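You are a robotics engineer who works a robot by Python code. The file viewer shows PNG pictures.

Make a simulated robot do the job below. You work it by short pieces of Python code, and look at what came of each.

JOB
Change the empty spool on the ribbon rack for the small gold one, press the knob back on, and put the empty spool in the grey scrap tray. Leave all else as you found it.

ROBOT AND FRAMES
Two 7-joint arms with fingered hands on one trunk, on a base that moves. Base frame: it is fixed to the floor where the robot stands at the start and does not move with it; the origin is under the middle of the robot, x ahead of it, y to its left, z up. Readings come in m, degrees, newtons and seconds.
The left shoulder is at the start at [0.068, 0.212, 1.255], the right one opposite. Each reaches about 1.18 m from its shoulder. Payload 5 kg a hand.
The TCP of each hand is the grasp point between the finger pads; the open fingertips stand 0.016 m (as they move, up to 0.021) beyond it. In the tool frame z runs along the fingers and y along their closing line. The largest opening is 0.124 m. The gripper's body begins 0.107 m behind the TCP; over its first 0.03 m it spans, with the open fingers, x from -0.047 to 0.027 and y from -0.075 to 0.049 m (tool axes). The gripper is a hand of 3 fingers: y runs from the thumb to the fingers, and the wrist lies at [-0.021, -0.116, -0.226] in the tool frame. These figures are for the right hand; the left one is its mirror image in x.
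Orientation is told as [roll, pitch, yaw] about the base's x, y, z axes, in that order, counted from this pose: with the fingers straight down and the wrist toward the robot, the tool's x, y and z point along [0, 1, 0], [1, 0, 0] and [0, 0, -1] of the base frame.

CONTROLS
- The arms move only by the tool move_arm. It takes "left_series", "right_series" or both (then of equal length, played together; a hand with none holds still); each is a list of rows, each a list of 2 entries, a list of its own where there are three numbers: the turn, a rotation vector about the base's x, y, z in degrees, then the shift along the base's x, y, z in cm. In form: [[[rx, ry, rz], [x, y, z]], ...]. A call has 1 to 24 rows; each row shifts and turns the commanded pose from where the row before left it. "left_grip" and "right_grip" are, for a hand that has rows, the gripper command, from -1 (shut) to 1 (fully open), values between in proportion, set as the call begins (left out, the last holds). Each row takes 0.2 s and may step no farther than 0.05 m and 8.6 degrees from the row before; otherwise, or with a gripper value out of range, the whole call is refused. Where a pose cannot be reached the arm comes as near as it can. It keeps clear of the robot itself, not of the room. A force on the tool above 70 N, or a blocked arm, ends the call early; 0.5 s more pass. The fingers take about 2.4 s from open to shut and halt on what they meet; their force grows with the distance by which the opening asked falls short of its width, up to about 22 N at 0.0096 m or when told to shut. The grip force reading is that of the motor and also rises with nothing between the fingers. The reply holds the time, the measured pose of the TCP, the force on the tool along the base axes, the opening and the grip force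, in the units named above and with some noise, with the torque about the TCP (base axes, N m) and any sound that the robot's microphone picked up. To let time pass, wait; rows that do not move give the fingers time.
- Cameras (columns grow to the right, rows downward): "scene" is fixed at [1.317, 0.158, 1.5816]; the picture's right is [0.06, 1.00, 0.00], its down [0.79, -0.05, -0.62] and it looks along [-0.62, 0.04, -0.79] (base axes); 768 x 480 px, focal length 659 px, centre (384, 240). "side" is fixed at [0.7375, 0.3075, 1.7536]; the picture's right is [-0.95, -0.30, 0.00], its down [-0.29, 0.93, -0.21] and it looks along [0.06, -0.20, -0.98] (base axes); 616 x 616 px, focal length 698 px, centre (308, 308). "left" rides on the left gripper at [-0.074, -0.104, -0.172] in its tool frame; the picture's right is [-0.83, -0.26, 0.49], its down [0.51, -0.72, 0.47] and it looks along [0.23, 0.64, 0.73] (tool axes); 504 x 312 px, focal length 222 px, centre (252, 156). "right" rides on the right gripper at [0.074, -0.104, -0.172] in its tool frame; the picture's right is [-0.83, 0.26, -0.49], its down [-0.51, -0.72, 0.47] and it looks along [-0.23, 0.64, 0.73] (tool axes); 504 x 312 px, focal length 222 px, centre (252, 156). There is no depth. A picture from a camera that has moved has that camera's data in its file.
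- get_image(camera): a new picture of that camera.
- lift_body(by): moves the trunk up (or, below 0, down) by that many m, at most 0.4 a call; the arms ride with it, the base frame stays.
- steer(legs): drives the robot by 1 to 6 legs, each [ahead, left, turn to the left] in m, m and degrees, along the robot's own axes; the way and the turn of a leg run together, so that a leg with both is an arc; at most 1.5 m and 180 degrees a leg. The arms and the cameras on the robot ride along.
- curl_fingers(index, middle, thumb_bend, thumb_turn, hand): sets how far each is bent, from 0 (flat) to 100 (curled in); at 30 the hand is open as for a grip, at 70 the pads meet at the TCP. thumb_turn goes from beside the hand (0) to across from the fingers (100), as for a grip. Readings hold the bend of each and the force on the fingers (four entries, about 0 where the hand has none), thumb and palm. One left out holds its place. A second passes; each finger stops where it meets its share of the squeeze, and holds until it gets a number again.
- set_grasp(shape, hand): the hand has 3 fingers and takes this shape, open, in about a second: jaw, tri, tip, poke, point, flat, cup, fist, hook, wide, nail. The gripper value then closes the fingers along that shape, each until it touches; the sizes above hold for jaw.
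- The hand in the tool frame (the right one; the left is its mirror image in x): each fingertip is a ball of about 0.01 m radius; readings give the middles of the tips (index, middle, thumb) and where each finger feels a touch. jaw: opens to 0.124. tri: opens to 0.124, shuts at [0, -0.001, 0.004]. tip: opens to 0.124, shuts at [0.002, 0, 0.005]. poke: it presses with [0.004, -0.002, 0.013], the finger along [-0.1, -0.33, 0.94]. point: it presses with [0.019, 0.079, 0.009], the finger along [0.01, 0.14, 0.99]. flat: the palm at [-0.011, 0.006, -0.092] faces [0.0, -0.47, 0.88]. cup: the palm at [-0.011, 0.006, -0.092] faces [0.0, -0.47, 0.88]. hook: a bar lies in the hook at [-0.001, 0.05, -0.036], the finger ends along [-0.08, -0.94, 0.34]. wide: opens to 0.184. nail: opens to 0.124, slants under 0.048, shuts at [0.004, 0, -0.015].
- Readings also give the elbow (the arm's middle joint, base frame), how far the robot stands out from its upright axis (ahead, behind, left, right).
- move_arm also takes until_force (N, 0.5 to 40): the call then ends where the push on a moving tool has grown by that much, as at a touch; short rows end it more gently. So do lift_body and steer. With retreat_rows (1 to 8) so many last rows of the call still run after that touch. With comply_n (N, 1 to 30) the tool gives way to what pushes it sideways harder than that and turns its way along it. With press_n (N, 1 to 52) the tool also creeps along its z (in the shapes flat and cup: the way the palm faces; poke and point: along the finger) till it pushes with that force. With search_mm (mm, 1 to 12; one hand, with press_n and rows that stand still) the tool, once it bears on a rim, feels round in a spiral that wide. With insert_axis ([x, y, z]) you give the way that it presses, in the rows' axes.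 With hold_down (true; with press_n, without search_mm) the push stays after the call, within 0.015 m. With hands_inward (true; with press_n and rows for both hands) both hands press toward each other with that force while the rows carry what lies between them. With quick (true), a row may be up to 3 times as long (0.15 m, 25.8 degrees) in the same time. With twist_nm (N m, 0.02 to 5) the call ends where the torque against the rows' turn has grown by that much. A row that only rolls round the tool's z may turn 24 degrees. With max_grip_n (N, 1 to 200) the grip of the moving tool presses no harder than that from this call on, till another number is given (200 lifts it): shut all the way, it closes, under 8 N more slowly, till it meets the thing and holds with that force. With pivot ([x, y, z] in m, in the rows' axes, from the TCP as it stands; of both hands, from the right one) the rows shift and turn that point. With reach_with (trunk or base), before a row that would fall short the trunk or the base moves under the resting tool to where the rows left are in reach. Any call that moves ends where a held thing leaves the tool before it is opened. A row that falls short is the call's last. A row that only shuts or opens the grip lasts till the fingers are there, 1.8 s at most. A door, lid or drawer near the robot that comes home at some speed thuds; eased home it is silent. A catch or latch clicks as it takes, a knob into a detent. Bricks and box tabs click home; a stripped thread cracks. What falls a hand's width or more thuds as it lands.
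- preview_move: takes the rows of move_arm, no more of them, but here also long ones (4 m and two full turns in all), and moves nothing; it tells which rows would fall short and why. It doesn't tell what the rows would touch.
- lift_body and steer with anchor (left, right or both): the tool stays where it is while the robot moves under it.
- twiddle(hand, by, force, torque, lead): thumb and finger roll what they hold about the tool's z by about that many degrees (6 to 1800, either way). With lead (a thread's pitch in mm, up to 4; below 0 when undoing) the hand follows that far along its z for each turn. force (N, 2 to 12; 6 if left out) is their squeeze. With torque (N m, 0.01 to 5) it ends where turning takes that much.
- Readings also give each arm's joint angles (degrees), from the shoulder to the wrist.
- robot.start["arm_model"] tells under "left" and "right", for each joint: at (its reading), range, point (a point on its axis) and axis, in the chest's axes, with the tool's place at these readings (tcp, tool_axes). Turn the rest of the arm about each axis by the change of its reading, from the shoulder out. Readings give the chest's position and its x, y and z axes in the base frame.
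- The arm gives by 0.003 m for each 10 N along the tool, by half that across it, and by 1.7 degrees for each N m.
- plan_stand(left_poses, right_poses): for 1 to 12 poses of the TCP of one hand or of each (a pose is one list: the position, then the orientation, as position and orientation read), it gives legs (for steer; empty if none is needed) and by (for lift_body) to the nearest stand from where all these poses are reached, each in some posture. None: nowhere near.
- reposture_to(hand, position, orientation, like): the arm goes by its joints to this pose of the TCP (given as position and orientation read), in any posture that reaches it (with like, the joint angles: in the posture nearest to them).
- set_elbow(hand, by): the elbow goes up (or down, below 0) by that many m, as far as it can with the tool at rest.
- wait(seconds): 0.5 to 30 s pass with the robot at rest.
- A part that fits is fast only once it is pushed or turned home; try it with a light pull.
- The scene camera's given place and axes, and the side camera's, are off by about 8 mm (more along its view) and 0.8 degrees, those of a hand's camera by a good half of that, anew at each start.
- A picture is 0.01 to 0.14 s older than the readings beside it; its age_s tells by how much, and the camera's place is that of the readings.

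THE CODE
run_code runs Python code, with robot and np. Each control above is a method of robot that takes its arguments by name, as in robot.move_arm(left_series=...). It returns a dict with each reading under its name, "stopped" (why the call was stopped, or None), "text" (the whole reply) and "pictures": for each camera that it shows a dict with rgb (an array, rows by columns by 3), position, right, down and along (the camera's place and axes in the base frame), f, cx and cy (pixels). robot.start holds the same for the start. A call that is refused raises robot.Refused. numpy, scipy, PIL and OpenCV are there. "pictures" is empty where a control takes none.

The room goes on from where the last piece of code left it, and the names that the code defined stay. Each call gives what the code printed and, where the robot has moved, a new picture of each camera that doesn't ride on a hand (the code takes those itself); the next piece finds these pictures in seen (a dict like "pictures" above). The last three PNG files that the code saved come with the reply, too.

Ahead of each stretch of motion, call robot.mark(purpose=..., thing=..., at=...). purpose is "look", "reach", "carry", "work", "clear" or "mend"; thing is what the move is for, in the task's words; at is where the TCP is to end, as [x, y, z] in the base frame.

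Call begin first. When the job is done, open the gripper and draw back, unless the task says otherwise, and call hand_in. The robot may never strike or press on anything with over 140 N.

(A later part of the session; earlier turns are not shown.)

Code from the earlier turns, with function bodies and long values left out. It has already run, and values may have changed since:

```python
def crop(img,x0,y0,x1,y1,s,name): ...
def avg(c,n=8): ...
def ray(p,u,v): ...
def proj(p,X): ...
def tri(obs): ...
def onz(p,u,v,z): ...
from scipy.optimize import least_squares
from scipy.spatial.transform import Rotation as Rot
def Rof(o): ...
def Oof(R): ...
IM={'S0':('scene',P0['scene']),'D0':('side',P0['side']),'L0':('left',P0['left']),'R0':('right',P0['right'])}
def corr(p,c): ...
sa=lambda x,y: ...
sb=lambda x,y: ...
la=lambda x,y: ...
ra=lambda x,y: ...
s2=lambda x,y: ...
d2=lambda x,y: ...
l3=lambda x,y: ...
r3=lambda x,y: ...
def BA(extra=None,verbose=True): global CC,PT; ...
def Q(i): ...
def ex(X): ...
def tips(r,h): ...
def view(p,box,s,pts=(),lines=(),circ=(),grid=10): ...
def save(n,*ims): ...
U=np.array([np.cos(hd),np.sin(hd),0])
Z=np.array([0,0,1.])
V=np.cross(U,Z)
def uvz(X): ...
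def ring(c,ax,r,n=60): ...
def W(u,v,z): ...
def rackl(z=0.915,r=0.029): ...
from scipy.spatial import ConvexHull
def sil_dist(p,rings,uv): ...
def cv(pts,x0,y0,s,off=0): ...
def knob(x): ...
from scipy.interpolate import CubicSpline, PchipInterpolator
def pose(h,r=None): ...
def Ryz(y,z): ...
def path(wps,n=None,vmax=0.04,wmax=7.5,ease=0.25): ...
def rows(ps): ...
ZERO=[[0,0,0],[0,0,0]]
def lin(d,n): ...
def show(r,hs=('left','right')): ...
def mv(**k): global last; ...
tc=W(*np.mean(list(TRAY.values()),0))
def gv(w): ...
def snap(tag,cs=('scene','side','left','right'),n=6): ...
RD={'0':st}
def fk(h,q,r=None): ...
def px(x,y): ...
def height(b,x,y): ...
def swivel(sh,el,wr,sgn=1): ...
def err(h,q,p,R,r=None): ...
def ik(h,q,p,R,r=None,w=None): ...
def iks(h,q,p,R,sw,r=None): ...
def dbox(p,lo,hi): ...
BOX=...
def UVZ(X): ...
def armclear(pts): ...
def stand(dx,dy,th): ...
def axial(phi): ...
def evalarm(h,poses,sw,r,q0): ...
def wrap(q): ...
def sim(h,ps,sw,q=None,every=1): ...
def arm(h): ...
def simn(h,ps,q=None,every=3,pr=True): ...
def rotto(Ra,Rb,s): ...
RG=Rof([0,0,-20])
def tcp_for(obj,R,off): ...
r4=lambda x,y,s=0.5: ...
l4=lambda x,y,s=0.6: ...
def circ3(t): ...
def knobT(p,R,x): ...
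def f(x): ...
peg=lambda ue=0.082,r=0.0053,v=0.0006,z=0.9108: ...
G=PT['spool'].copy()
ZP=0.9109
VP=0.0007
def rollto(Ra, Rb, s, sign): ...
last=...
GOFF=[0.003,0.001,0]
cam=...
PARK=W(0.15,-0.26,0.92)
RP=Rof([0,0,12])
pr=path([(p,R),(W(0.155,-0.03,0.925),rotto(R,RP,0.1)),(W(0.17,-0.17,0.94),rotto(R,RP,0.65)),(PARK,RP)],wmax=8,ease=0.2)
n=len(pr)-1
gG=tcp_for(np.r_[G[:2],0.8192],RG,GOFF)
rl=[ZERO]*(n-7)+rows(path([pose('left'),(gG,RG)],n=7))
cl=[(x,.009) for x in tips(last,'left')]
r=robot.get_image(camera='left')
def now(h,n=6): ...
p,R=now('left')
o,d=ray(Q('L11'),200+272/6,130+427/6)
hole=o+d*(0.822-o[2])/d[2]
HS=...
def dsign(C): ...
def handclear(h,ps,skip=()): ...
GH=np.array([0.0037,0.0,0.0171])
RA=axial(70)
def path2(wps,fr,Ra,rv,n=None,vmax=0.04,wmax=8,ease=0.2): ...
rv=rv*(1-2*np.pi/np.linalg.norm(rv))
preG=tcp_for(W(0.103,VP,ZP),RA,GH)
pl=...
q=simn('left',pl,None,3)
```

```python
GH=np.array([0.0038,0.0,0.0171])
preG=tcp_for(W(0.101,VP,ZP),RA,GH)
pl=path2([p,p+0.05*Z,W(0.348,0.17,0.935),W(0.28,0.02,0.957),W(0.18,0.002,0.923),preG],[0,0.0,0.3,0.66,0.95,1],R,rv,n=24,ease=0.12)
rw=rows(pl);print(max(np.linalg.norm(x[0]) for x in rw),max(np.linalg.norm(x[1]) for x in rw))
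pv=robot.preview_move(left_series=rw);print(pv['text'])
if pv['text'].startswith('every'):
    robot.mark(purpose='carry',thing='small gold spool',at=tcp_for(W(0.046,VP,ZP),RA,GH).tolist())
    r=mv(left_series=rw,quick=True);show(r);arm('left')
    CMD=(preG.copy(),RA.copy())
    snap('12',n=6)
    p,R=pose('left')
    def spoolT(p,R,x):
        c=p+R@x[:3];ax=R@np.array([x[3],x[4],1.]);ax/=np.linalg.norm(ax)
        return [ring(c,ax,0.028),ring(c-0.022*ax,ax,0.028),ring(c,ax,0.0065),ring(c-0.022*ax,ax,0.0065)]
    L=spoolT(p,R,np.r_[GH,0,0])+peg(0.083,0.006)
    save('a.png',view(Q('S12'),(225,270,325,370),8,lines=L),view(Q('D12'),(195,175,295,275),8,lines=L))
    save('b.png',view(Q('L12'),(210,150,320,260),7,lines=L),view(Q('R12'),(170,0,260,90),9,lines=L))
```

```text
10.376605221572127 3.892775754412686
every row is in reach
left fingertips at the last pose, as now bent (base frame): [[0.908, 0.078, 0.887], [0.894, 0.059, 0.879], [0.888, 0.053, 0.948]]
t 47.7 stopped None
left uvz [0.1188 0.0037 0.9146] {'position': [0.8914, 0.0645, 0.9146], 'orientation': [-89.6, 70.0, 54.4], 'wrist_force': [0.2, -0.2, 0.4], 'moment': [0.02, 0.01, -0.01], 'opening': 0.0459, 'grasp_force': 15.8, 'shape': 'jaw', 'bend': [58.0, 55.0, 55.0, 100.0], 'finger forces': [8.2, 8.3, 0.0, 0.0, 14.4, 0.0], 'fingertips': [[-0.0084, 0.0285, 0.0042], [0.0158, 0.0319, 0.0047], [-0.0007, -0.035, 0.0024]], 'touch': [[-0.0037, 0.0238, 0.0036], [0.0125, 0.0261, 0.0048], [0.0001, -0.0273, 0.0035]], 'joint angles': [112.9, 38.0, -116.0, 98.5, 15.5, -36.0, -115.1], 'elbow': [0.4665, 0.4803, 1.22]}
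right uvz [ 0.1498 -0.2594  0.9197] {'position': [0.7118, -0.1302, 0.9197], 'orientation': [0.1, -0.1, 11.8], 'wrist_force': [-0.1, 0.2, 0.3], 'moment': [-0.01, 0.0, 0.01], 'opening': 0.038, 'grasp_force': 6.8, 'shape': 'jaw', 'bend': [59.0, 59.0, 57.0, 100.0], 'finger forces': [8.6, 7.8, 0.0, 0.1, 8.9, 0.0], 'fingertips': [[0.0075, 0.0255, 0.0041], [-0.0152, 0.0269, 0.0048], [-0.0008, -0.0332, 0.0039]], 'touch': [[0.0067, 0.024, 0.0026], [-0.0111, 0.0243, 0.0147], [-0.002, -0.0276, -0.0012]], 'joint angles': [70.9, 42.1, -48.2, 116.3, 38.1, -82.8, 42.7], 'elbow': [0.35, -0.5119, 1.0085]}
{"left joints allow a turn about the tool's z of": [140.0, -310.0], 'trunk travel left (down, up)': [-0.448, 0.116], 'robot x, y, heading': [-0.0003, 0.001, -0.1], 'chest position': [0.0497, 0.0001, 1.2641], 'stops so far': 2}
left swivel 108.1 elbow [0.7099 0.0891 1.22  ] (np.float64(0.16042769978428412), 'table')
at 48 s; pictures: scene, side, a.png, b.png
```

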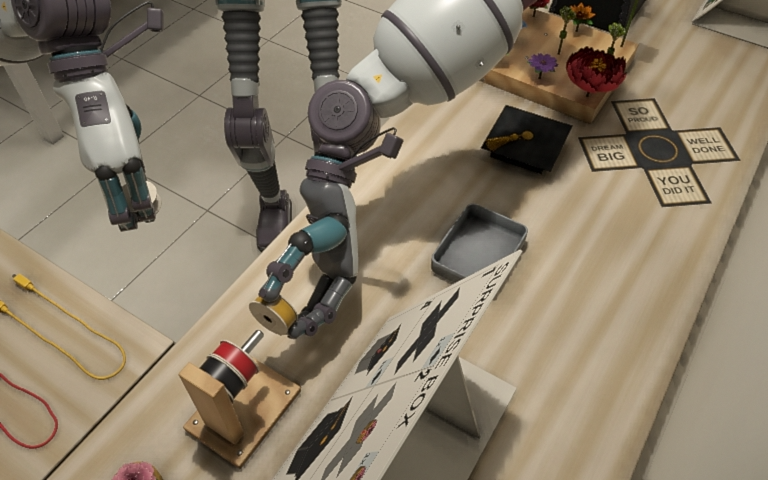

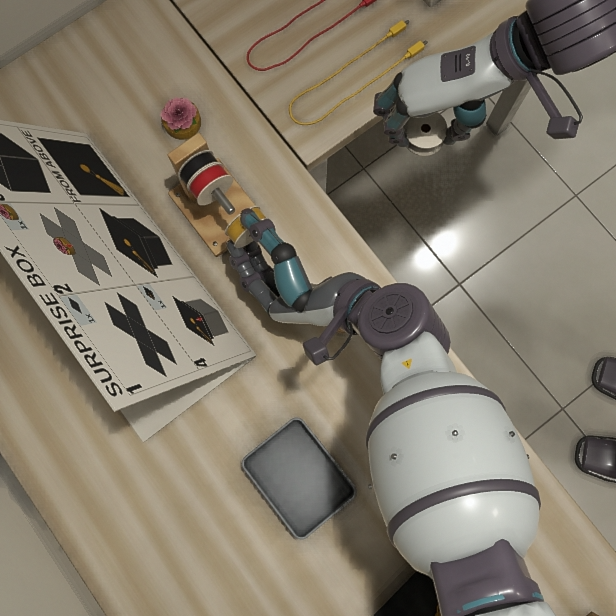

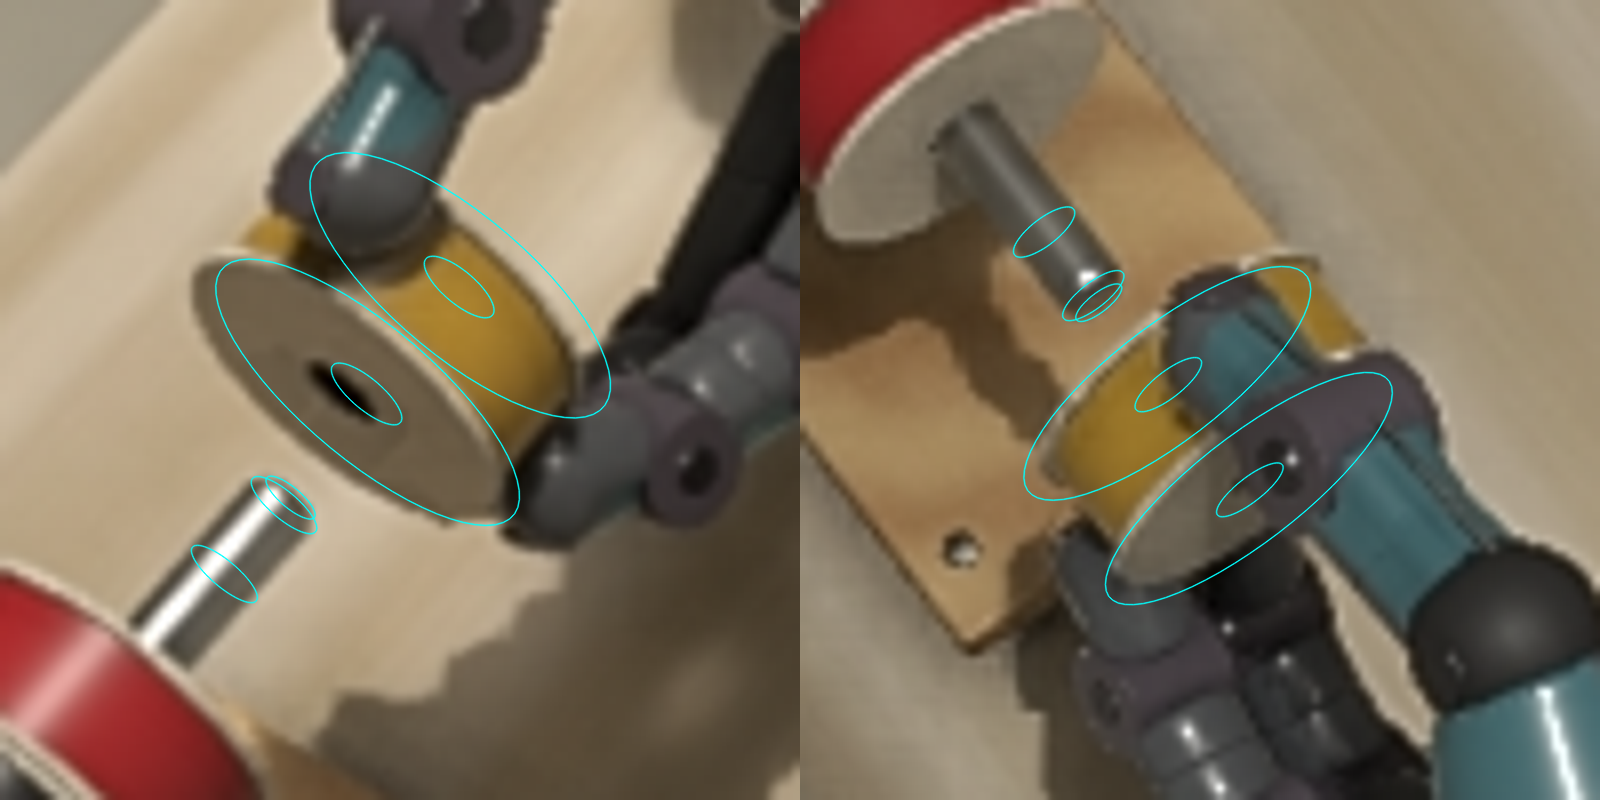

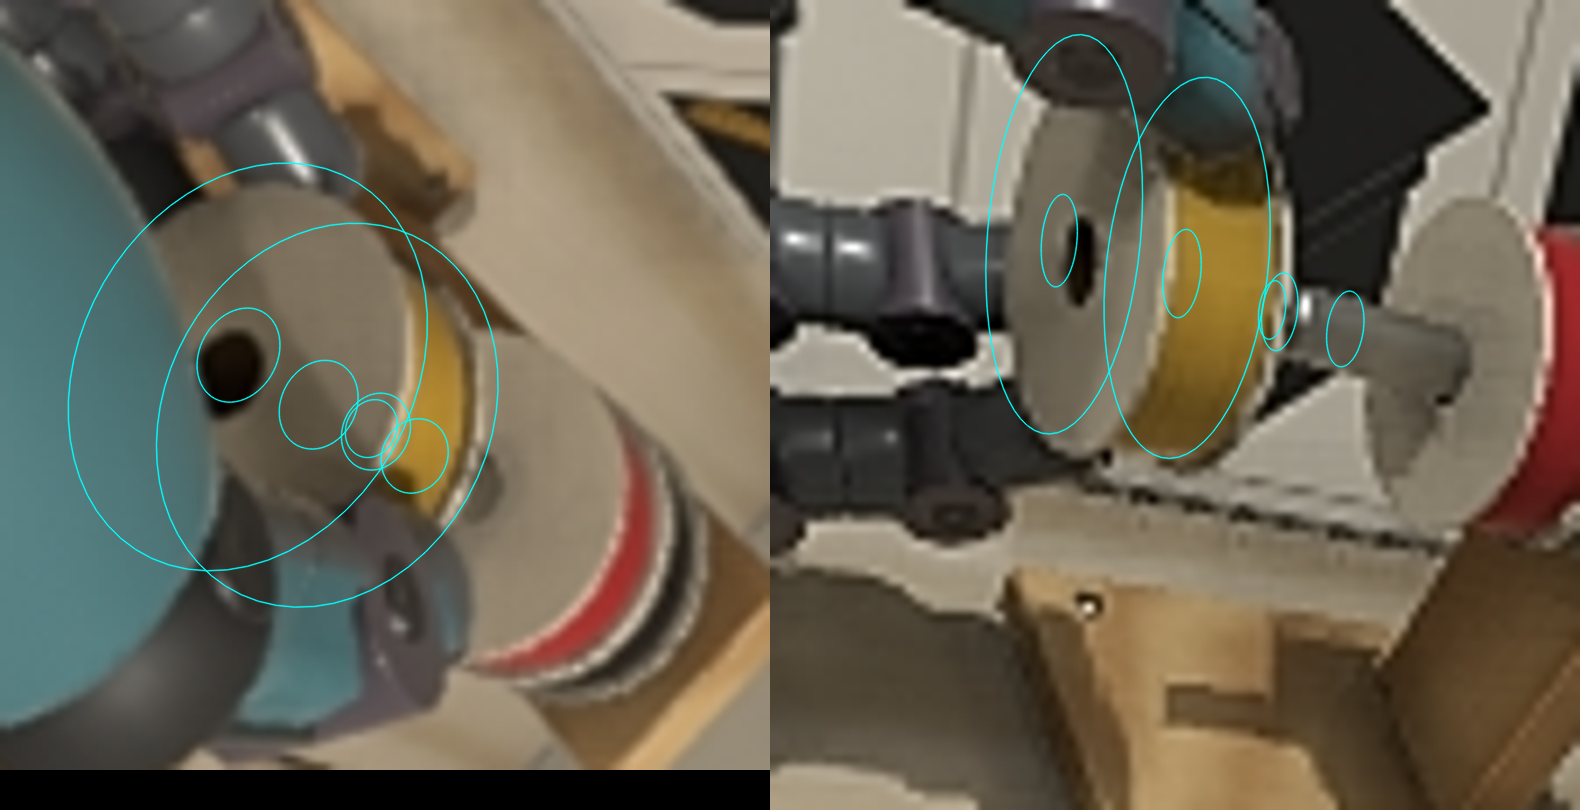

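```python
def camB(p): return Rot.from_matrix(np.array([p['right'],p['down'],p['along']]).T).as_matrix()
MOUNT={}
for h,k in (('left','L'),('right','R')):
    ts=[];Rs=[]
    for tag in (['0','11'] if h=='left' else ['0','5','9','11','12']):
        c=IM[k+tag][1];pp,RR_=pose(h,RD[tag]);ts.append(RR_.T@(c['position']-pp));Rs.append(RR_.T@camB(c))
    print(h,np.array(ts),[np.round((Rot.from_matrix(x@Rs[0].T)).as_rotvec(degrees=True),2) for x in Rs])
    MOUNT[h]=(np.mean(ts,0),Rot.from_matrix(Rs).mean().as_matrix())
def now(h,n=5):
    ps=[];Rs=[]
    for _ in range(n):
        c=robot.get_image(camera=h)['pictures'][h];R=camB(c)@MOUNT[h][1].T;Rs.append(R);ps.append(c['position']-R@MOUNT[h][0])
    return np.mean(ps,0),Rot.from_matrix(Rs).mean().as_matrix()
p,R=now('left');print(uvz(p),Oof(R),'cmd',uvz(preG),Oof(RA))
L=spoolT(p,R,np.r_[GH,0,0])+peg(0.083,0.006)
snap('12',n=8)
save('a.png',view(Q('S12'),(240,285,310,355),11,lines=L),view(Q('D12'),(210,190,280,260),11,lines=L))
save('b.png',view(Q('L12'),(220,165,300,245),10,lines=L),view(Q('R12'),(185,0,255,70),11,lines=L))
```

```text
left [[-0.0731 -0.1063 -0.1715]
 [-0.0738 -0.1048 -0.1746]] [array([0., 0., 0.]), array([ 0.06, -0.02, -0.01])]
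right [[ 0.0737 -0.1043 -0.1719]
 [ 0.075  -0.1056 -0.1714]
 [ 0.0736 -0.1047 -0.1707]
 [ 0.073  -0.1042 -0.1727]
 [ 0.0729 -0.1043 -0.1728]] [array([0., 0., 0.]), array([-0.09, -0.06, -0.  ]), array([ 0.12, -0.  , -0.07]), array([ 0.05, -0.  , -0.18]), array([ 0.05, -0.01, -0.19])]
[0.1171 0.0048 0.9139] [-89.6151  70.0272  54.5096] cmd [0.1181 0.0043 0.9122] [-90.      70.      54.0173]
at 48 s; pictures: a.png, b.png
```

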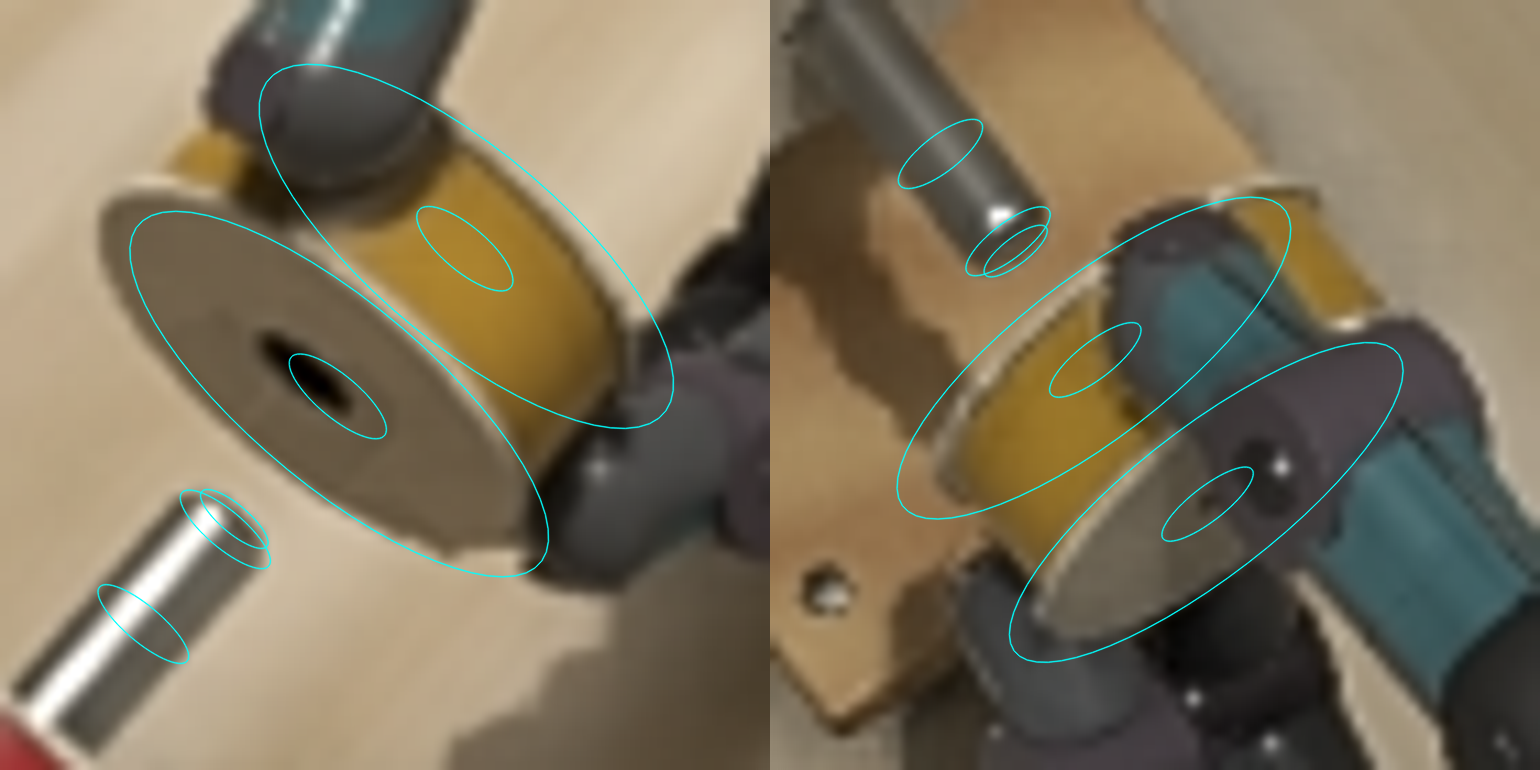

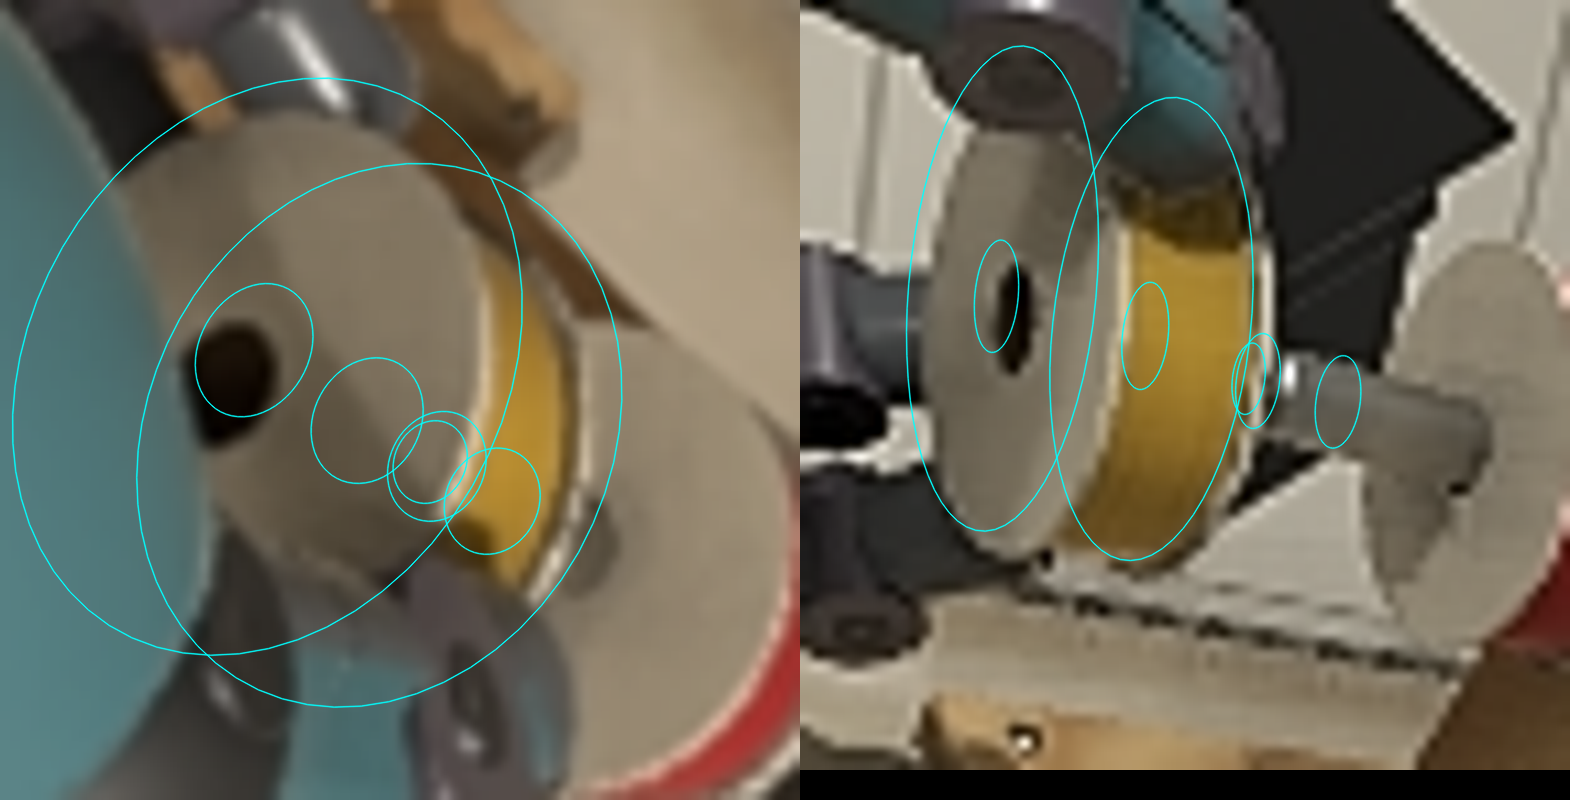

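```python
def ring_dist(p,rg,uv):
    a=proj(p,rg);h=ConvexHull(a);return (np.array(uv)@h.equations[:,:2].T+h.equations[:,2]).max(1)
cS=lambda pts:np.array(cv(pts,240,285,11));cD=lambda pts:np.array(cv(pts,210,190,11,770));cL=lambda pts:np.array(cv(pts,220,165,10));cR=lambda pts:np.array(cv(pts,185,0,11,800))
FE={'S12':dict(front=cS([(100,225),(130,190),(200,205),(300,255),(400,340),(480,440),(470,550),(380,520),(250,435),(130,300)]),fh=cS([(305,373)]),sil=cS([(520,175),(600,265),(640,340)]),peg=cS([(95,595),(20,682),(178,497),(185,657),(95,752),(265,565)])),
'D12':dict(sil=cD([(935,480),(985,372),(1090,263),(1230,188),(1300,186)]),back=cD([(1040,615),(1075,545),(1160,440),(1080,642),(1200,595)]),peg=cD([(900,180),(830,85),(965,268),(980,125),(905,22),(1045,208)])),
'L12':dict(bh=cL([(230,383)]),back=cL([(130,165),(290,113),(400,150),(465,230),(480,330),(458,460),(395,555)]),sil=cL([(592,370),(592,470),(545,600)]),red=cL([(785,520),(760,640),(680,740),(750,400)])),
'R12':dict(bh=cR([(1015,320)]),back=cR([(922,350),(935,230),(950,490),(1010,555)]),sil=cR([(1274,280),(1258,430),(1215,535),(1140,577)]),peg=cR([(1338,362),(1440,388),(1320,448)]),red=cR([(1490,242),(1395,330),(1362,470),(1400,615)]))}
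def fitspool(FE,x0):
    def geo(x):
        c=W(x[0],x[1],x[2]);ax=U+x[3]*V+x[4]*Z;ax/=np.linalg.norm(ax);return c,ax,c+x[5]*ax
    def f(x):
        c,ax,b=geo(x);r=[[(x[5]-0.0215)/0.0005,(x[6]-0.028)/0.0003,(x[7]-VP)/0.0005,(x[8]-ZP)/0.0005]]
        for k,(i,e) in enumerate(FE.items()):
            q=Q(i);o=x[9+2*k:11+2*k];r.append(o/(0.3 if i[0] in 'SD' else 1.5));s=0.4
            if 'front' in e:r.append(ring_dist(q,ring(c,ax,x[6]),e['front']+o)/s)
            if 'back' in e:r.append(ring_dist(q,ring(b,ax,x[6]),e['back']+o)/s)
            if 'sil' in e:r.append(sil_dist(q,[ring(c,ax,x[6]),ring(b,ax,x[6])],e['sil']+o)/s)
            if 'fh' in e:r.append((proj(q,c)-e['fh'][0]-o)/0.25)
            if 'bh' in e:r.append((proj(q,b)-e['bh'][0]-o)/0.3)
            if 'peg' in e:r.append(sil_dist(q,[ring(W(u,x[7],x[8]),U,0.0059) for u in (0.03,0.085)],e['peg']+o)/s)
            if 'red' in e:r.append(ring_dist(q,ring(W(0.0455,x[7],x[8]-0.0005),U,x[6]),e['red']+o)/0.6)
        return np.concatenate(r)
    s=least_squares(f,np.r_[x0,np.zeros(2*len(FE))],x_scale=[.001]*3+[.03]*2+[.001]*4+[1]*(2*len(FE)))
    sd=np.sqrt(np.diag(np.linalg.inv(s.jac.T@s.jac)));print(s.x,'\nsd',sd[:9],'rms',np.sqrt(np.mean(s.fun**2)));return s.x,geo(s.x)
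x,(c,ax,b)=fitspool(FE,[0.1,-0.002,0.912,0,0,0.0215,0.028,VP,ZP])
print('hole - peg (v,z) mm',(x[1]-x[7])*1000,(x[2]-x[8])*1000,'tilt deg',np.degrees(x[3:5]))
L=[ring(c,ax,x[6]),ring(b,ax,x[6]),ring(c,ax,0.0063),ring(b,ax,0.0063)]+peg(0.083,0.0059,x[7],x[8])+[ring(W(0.0455,x[7],x[8]-0.0005),U,x[6])]
save('a.png',view(Q('S12'),(240,285,310,355),11,lines=L),view(Q('D12'),(210,190,280,260),11,lines=L))
save('b.png',view(Q('L12'),(220,165,300,245),10,lines=L),view(Q('R12'),(185,0,255,70),11,lines=L))
```

```text
[ 0.0999 -0.0029  0.9134 -0.009   0.0021  0.0222  0.0275  0.0004  0.9105
  0.0286  0.1449 -0.0701 -0.1959  0.1561  0.782  -0.6996 -0.5818] 
sd [0.0003 0.0003 0.0004 0.0071 0.0056 0.0002 0.0001 0.0003 0.0004] rms 0.9165832195784135
hole - peg (v,z) mm -3.3084186517965226 2.8922511517406324 tilt deg [-0.5141  0.1228]
at 48 s; pictures: a.png, b.png
```

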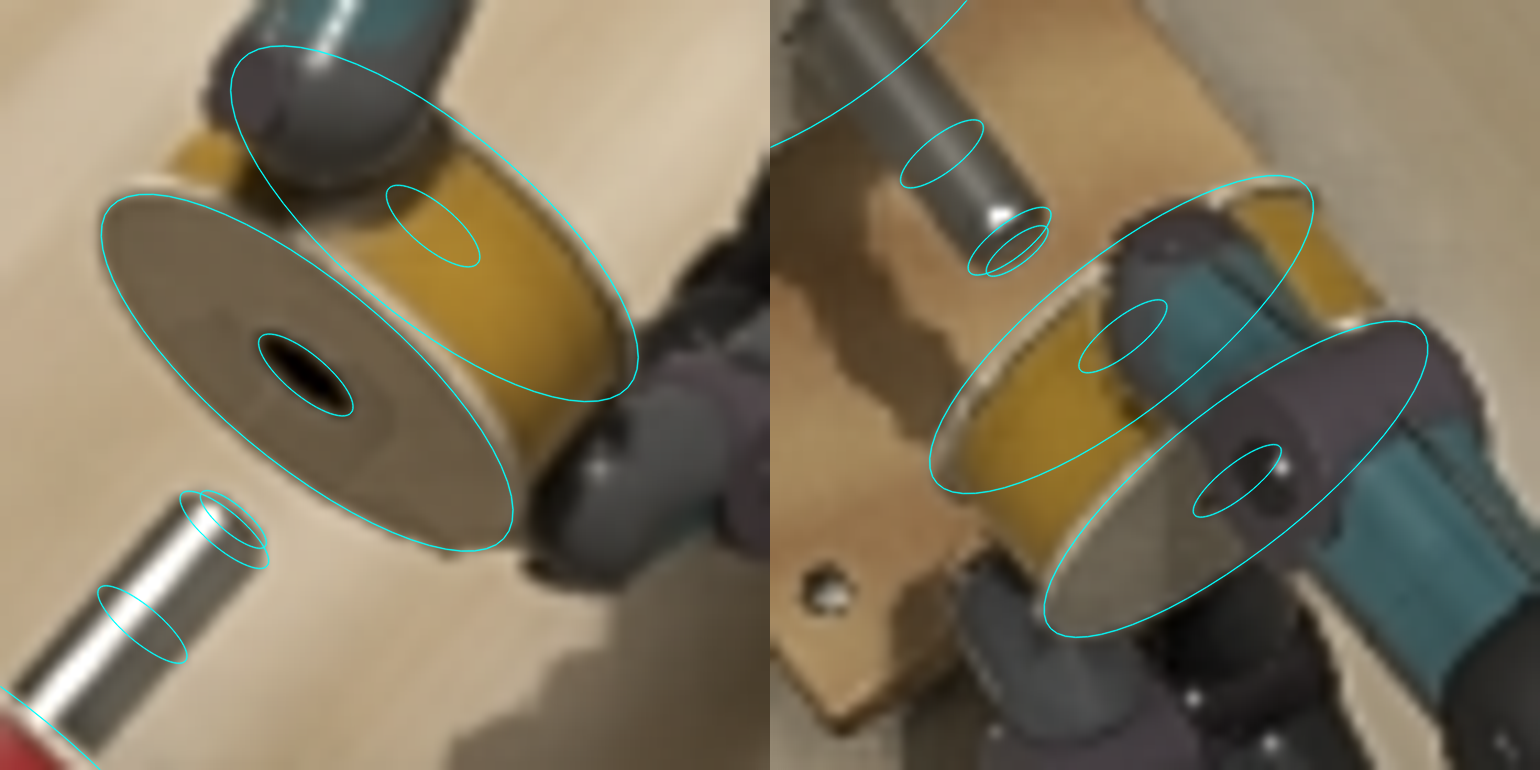

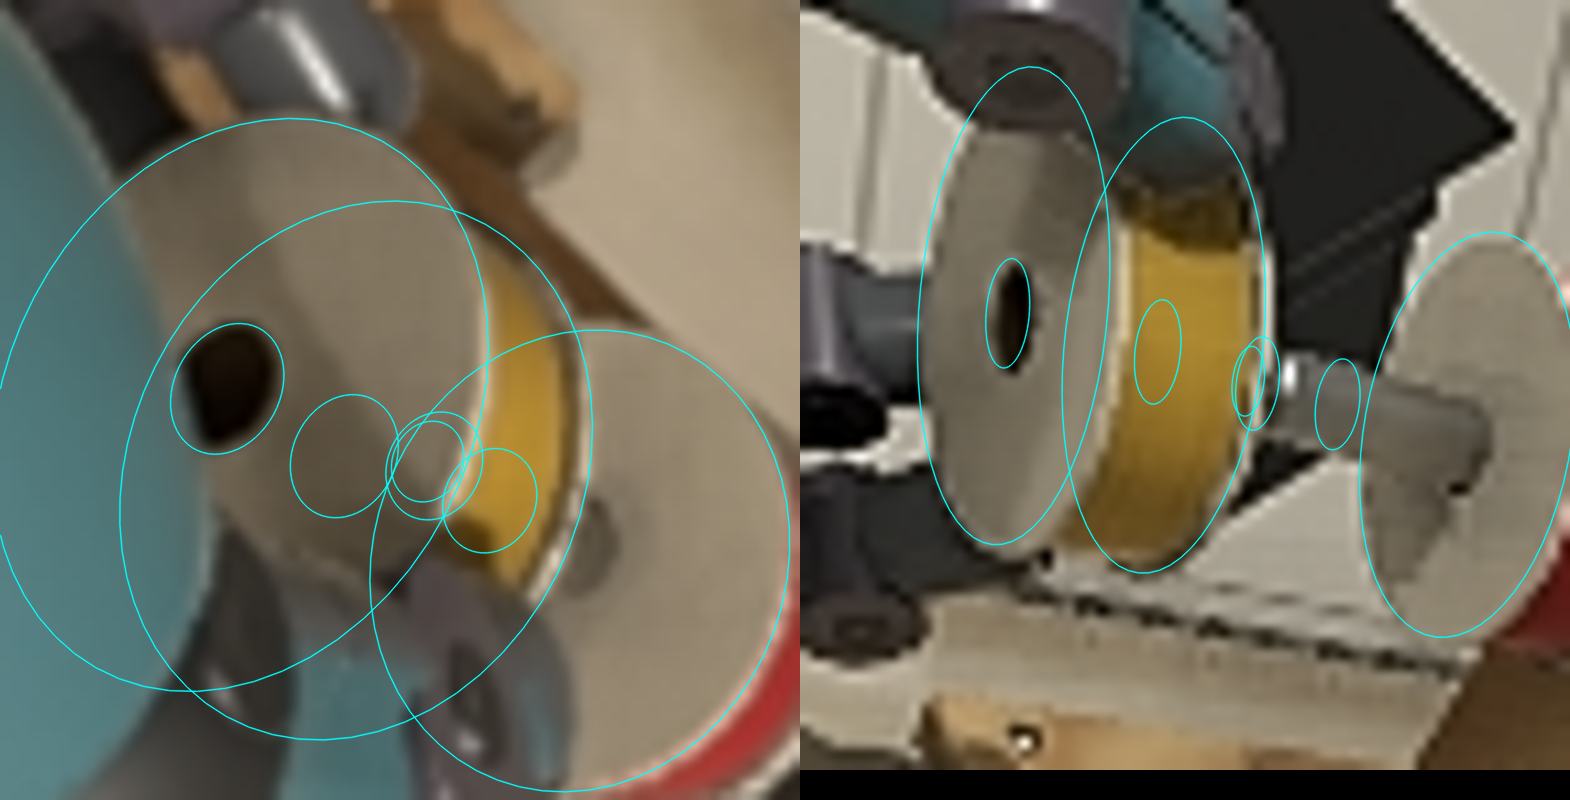

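```python
d0=-0.011*U+0.0033*V-0.0028*Z
robot.mark(purpose='carry',thing='small gold spool',at=(pose('left')[0]+d0-0.043*U).tolist())
r=mv(left_series=lin(d0,3)+lin(-0.009*U,3)+lin(-0.036*U,8),until_force=3.5);show(r,['left'])
snap('13',n=5)
save('a.png',view(Q('S13'),(200,290,300,390),8,lines=peg(0.083,0.006)),view(Q('D13'),(180,160,280,260),8,lines=peg(0.083,0.006)))
save('b.png',view(Q('L13'),(220,165,310,255),9),view(Q('R13'),(195,0,285,90),9))
```

```text
t 49.7 stopped stopped in row 8 (left hand): the force on the tool changed by as much as was asked; the commanded pose now lies on the row's line, as far along as the tool got
left uvz [0.0995 0.0098 0.9114] {'position': [0.9106, 0.0581, 0.9114], 'orientation': [-89.7, 70.0, 54.5], 'wrist_force': [1.3, 0.5, 0.7], 'moment': [-0.05, -0.01, -0.03], 'opening': 0.0434, 'grasp_force': 16.1, 'shape': 'jaw', 'bend': [57.0, 55.0, 56.0, 100.0], 'finger forces': [8.4, 8.3, 0.0, 0.1, 14.4, 0.0], 'fingertips': [[-0.0094, 0.0287, 0.0052], [0.0145, 0.033, 0.0055], [-0.0005, -0.0348, 0.0041]], 'touch': [[-0.0049, 0.0239, 0.0048], [0.0133, 0.0261, 0.0058], [0.0017, -0.0265, 0.0044]], 'joint angles': [112.7, 35.8, -115.9, 95.2, 16.5, -34.8, -115.3], 'elbow': [0.4696, 0.4665, 1.2185]}
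{"left joints allow a turn about the tool's z of": [140.0, -310.0], 'trunk travel left (down, up)': [-0.449, 0.114], 'robot x, y, heading': [-0.0003, 0.001, -0.1], 'chest position': [0.0497, 0.0002, 1.2641], 'stops so far': 2, 'stopped in row 8 (left hand)': "the force on the tool changed by as much as was asked; the commanded pose now lies on the row's line, as far along as the tool got"}
at 50 s; pictures: scene, side, a.png, b.png
```

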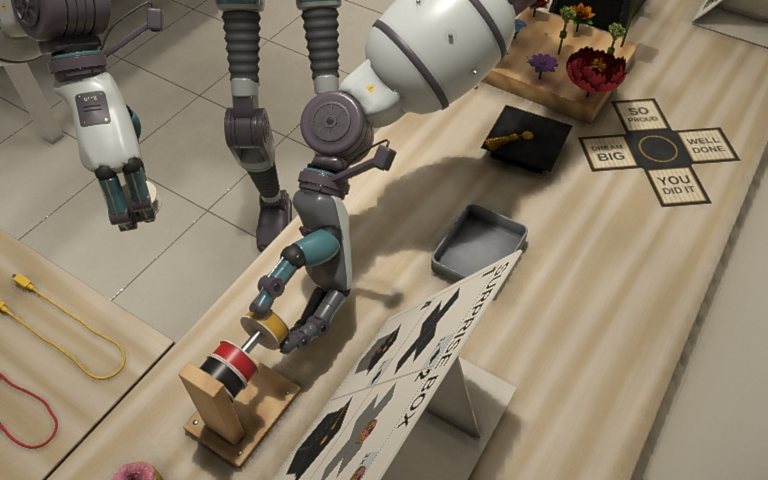

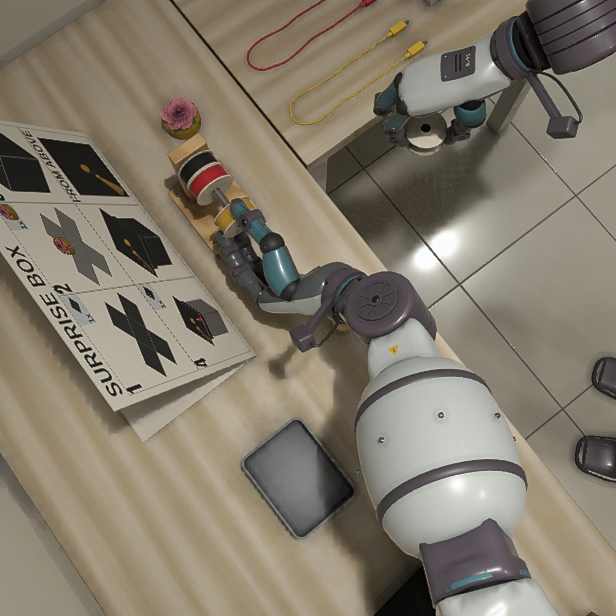

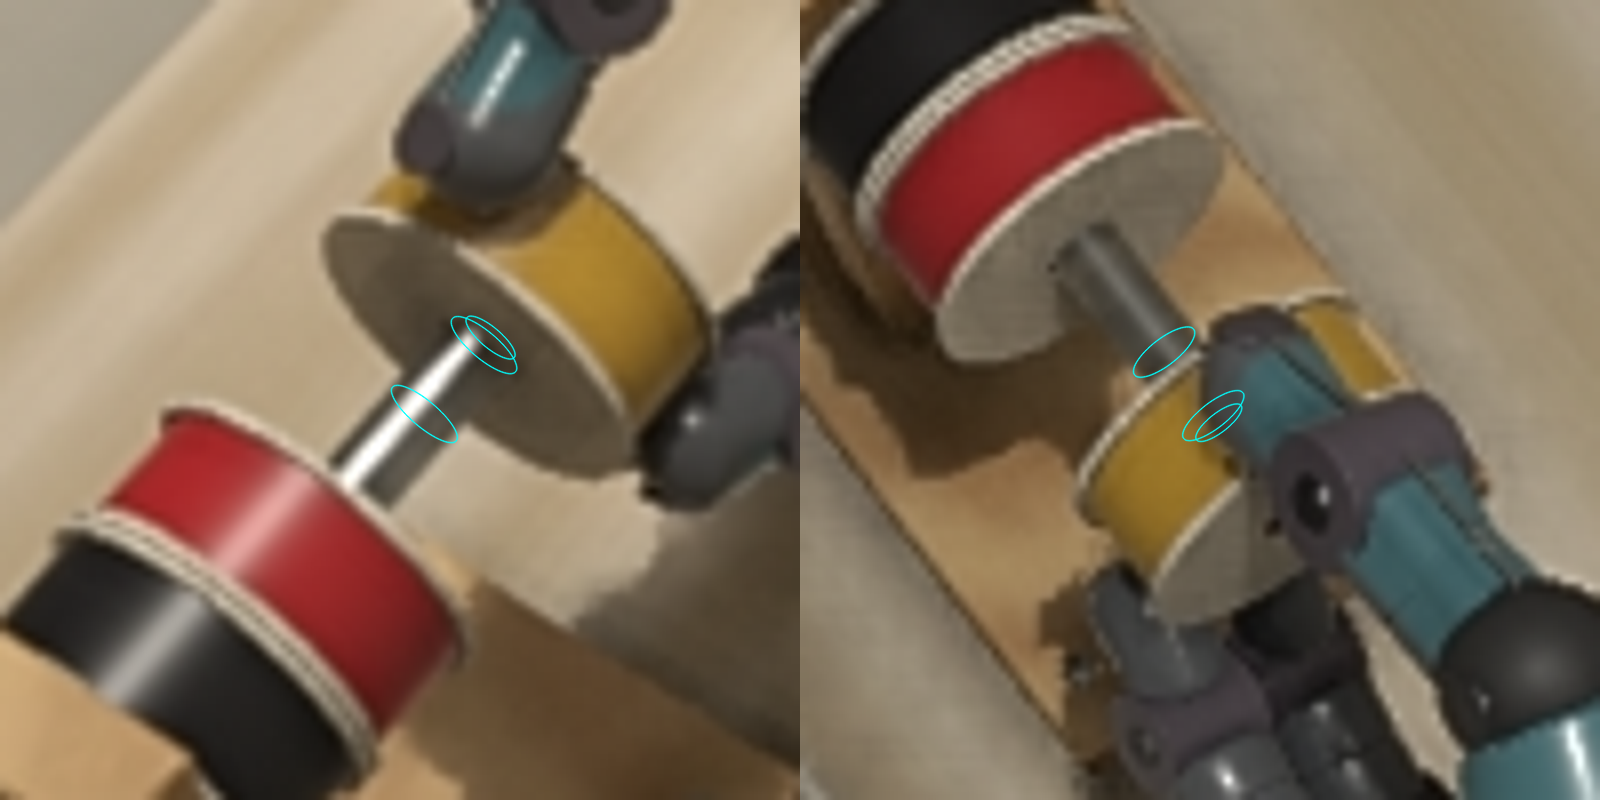

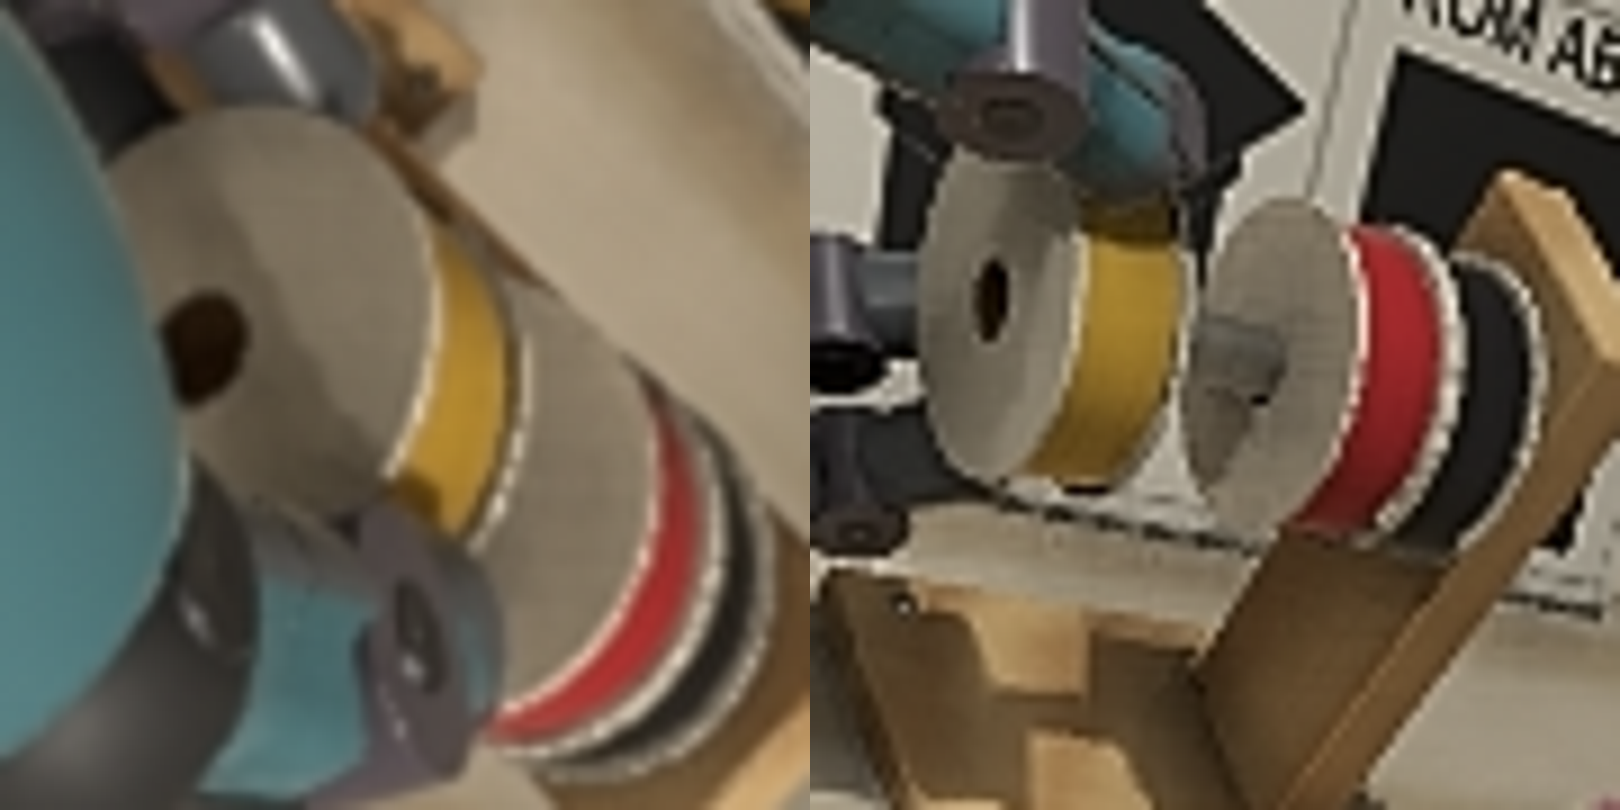

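```python
cS=lambda pts:np.array(cv(pts,200,290,8));cD=lambda pts:np.array(cv(pts,180,160,8,800));cL=lambda pts:np.array(cv(pts,220,165,9));cR=lambda pts:np.array(cv(pts,195,0,9,810))
FE={'S13':dict(front=cS([(322,245),(345,218),(420,235),(510,290),(580,370),(630,450),(600,477),(520,455),(380,345)]),sil=cS([(640,217),(703,295)]),peg=cS([(330,470),(400,385),(385,507),(460,425)])),
'D13':dict(sil=cD([(1077,495),(1110,425),(1165,372),(1310,295)]),back=cD([(1150,600),(1180,545),(1230,490),(1185,620),(1270,587)]),peg=cD([(1085,300),(1130,365),(1140,260),(1180,315)])),
'L13':dict(bh=cL([(203,347)]),back=cL([(120,150),(260,103),(360,140),(420,220),(432,310),(405,420)]),sil=cL([(533,370),(518,470),(488,540)]),red=cL([(655,470),(630,590),(560,685)])),
'R13':dict(bh=cR([(992,302)]),back=cR([(917,320),(930,210),(940,430),(990,480)]),sil=cR([(1193,270),(1175,385),(1140,455),(1085,493)]),peg=cR([(1230,315),(1215,385)]),red=cR([(1290,198),(1215,260),(1182,390),(1210,500)]))}
x,(c,ax,b)=fitspool(FE,[0.081,0,0.911,0,0,0.0215,0.028,VP,ZP])
print('hole - peg (v,z) mm',(x[1]-x[7])*1000,(x[2]-x[8])*1000,'tilt deg',np.degrees(x[3:5]))
L=[ring(c,ax,x[6]),ring(b,ax,x[6]),ring(c,ax,0.0063),ring(b,ax,0.0063)]+[ring(W(0.0455,x[7],x[8]-0.0005),U,x[6])]
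save('a.png',view(Q('S13'),(230,300,300,370),11,lines=L),view(Q('S13'),(245,320,275,350),25))
F=np.array(last['left_wrist_force']);print('force u,v,z',F@U,F@V,F[2])
```

```text
[ 0.0805 -0.0002  0.91   -0.0116 -0.017   0.0215  0.0276  0.0004  0.9108
  0.1394 -0.0418  0.0789  0.1997 -0.0512  1.8773 -0.3965 -0.5805] 
sd [0.0003 0.0003 0.0004 0.0077 0.0061 0.0002 0.0001 0.0003 0.0004] rms 0.9965476853904746
hole - peg (v,z) mm -0.5900415981601164 -0.7801183470936834 tilt deg [-0.6648 -0.9727]
force u,v,z -0.7581817450215669 1.1684008051674954 0.7
at 50 s; pictures: a.png
```

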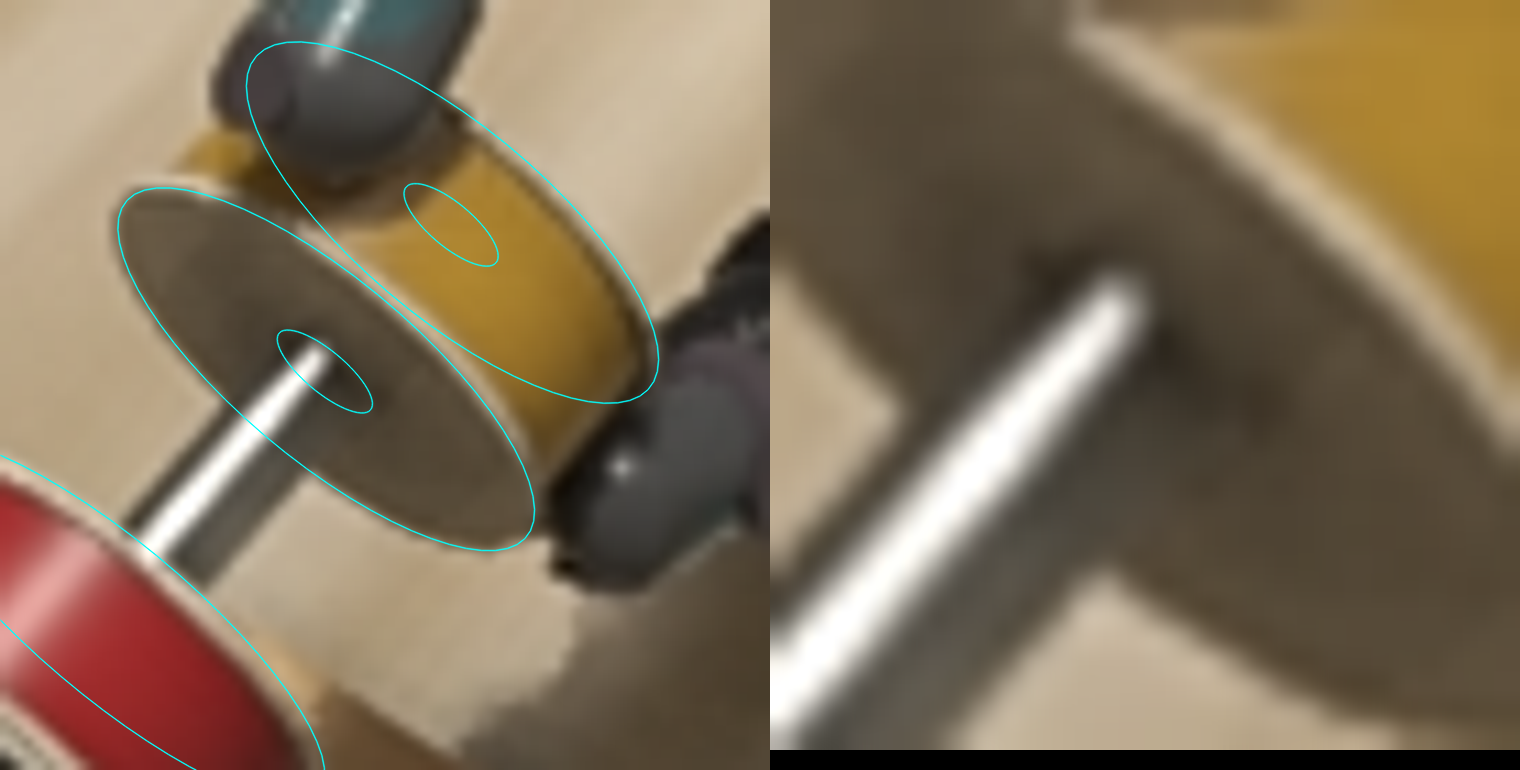

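```python
r=mv(left_series=lin(-0.003*U+0.0005*V+0.0005*Z,1)+lin(-0.025*U,5)+lin(-0.009*U,3),until_force=6);show(r,['left'])
snap('14',n=5)
F=np.array(last['left_wrist_force']);print('force u,v,z',F@U,F@V,F[2])
L=[ring(W(u,0.0004,0.9103),U,0.0277) for u in (0.046,0.068)]+peg(0.083,0.006)
save('a.png',view(Q('S14'),(195,290,295,390),8,lines=L),view(Q('D14'),(175,155,275,255),8,lines=L))
save('b.png',view(Q('L14'),(220,165,310,255),9),view(Q('R14'),(200,0,290,90),9))
```

```text
t 51.9 stopped None
left uvz [0.064  0.0085 0.9114] {'position': [0.9386, 0.0362, 0.9114], 'orientation': [-89.6, 70.0, 54.7], 'wrist_force': [-0.2, 1.1, 0.8], 'moment': [0.02, 0.01, -0.01], 'opening': 0.044, 'grasp_force': 15.9, 'shape': 'jaw', 'bend': [57.0, 55.0, 56.0, 100.0], 'finger forces': [8.5, 8.3, 0.1, 0.1, 13.5, 0.0], 'fingertips': [[-0.0094, 0.0287, 0.0052], [0.0145, 0.033, 0.0055], [-0.0005, -0.0352, 0.0027]], 'touch': [[-0.0038, 0.0238, 0.0052], [0.0121, 0.0261, 0.0048], [0.001, -0.0268, 0.0045]], 'joint angles': [113.0, 31.7, -116.1, 89.8, 19.3, -32.9, -116.2], 'elbow': [0.491, 0.4372, 1.2209]}
{"left joints allow a turn about the tool's z of": [150.0, -310.0], 'trunk travel left (down, up)': [-0.449, 0.114], 'robot x, y, heading': [-0.0003, 0.001, -0.1], 'chest position': [0.0497, 0.0002, 1.2641], 'stops so far': 2}
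force u,v,z 0.8081342916752648 0.7726053110214284 0.8
at 52 s; pictures: scene, side, a.png, b.png
```

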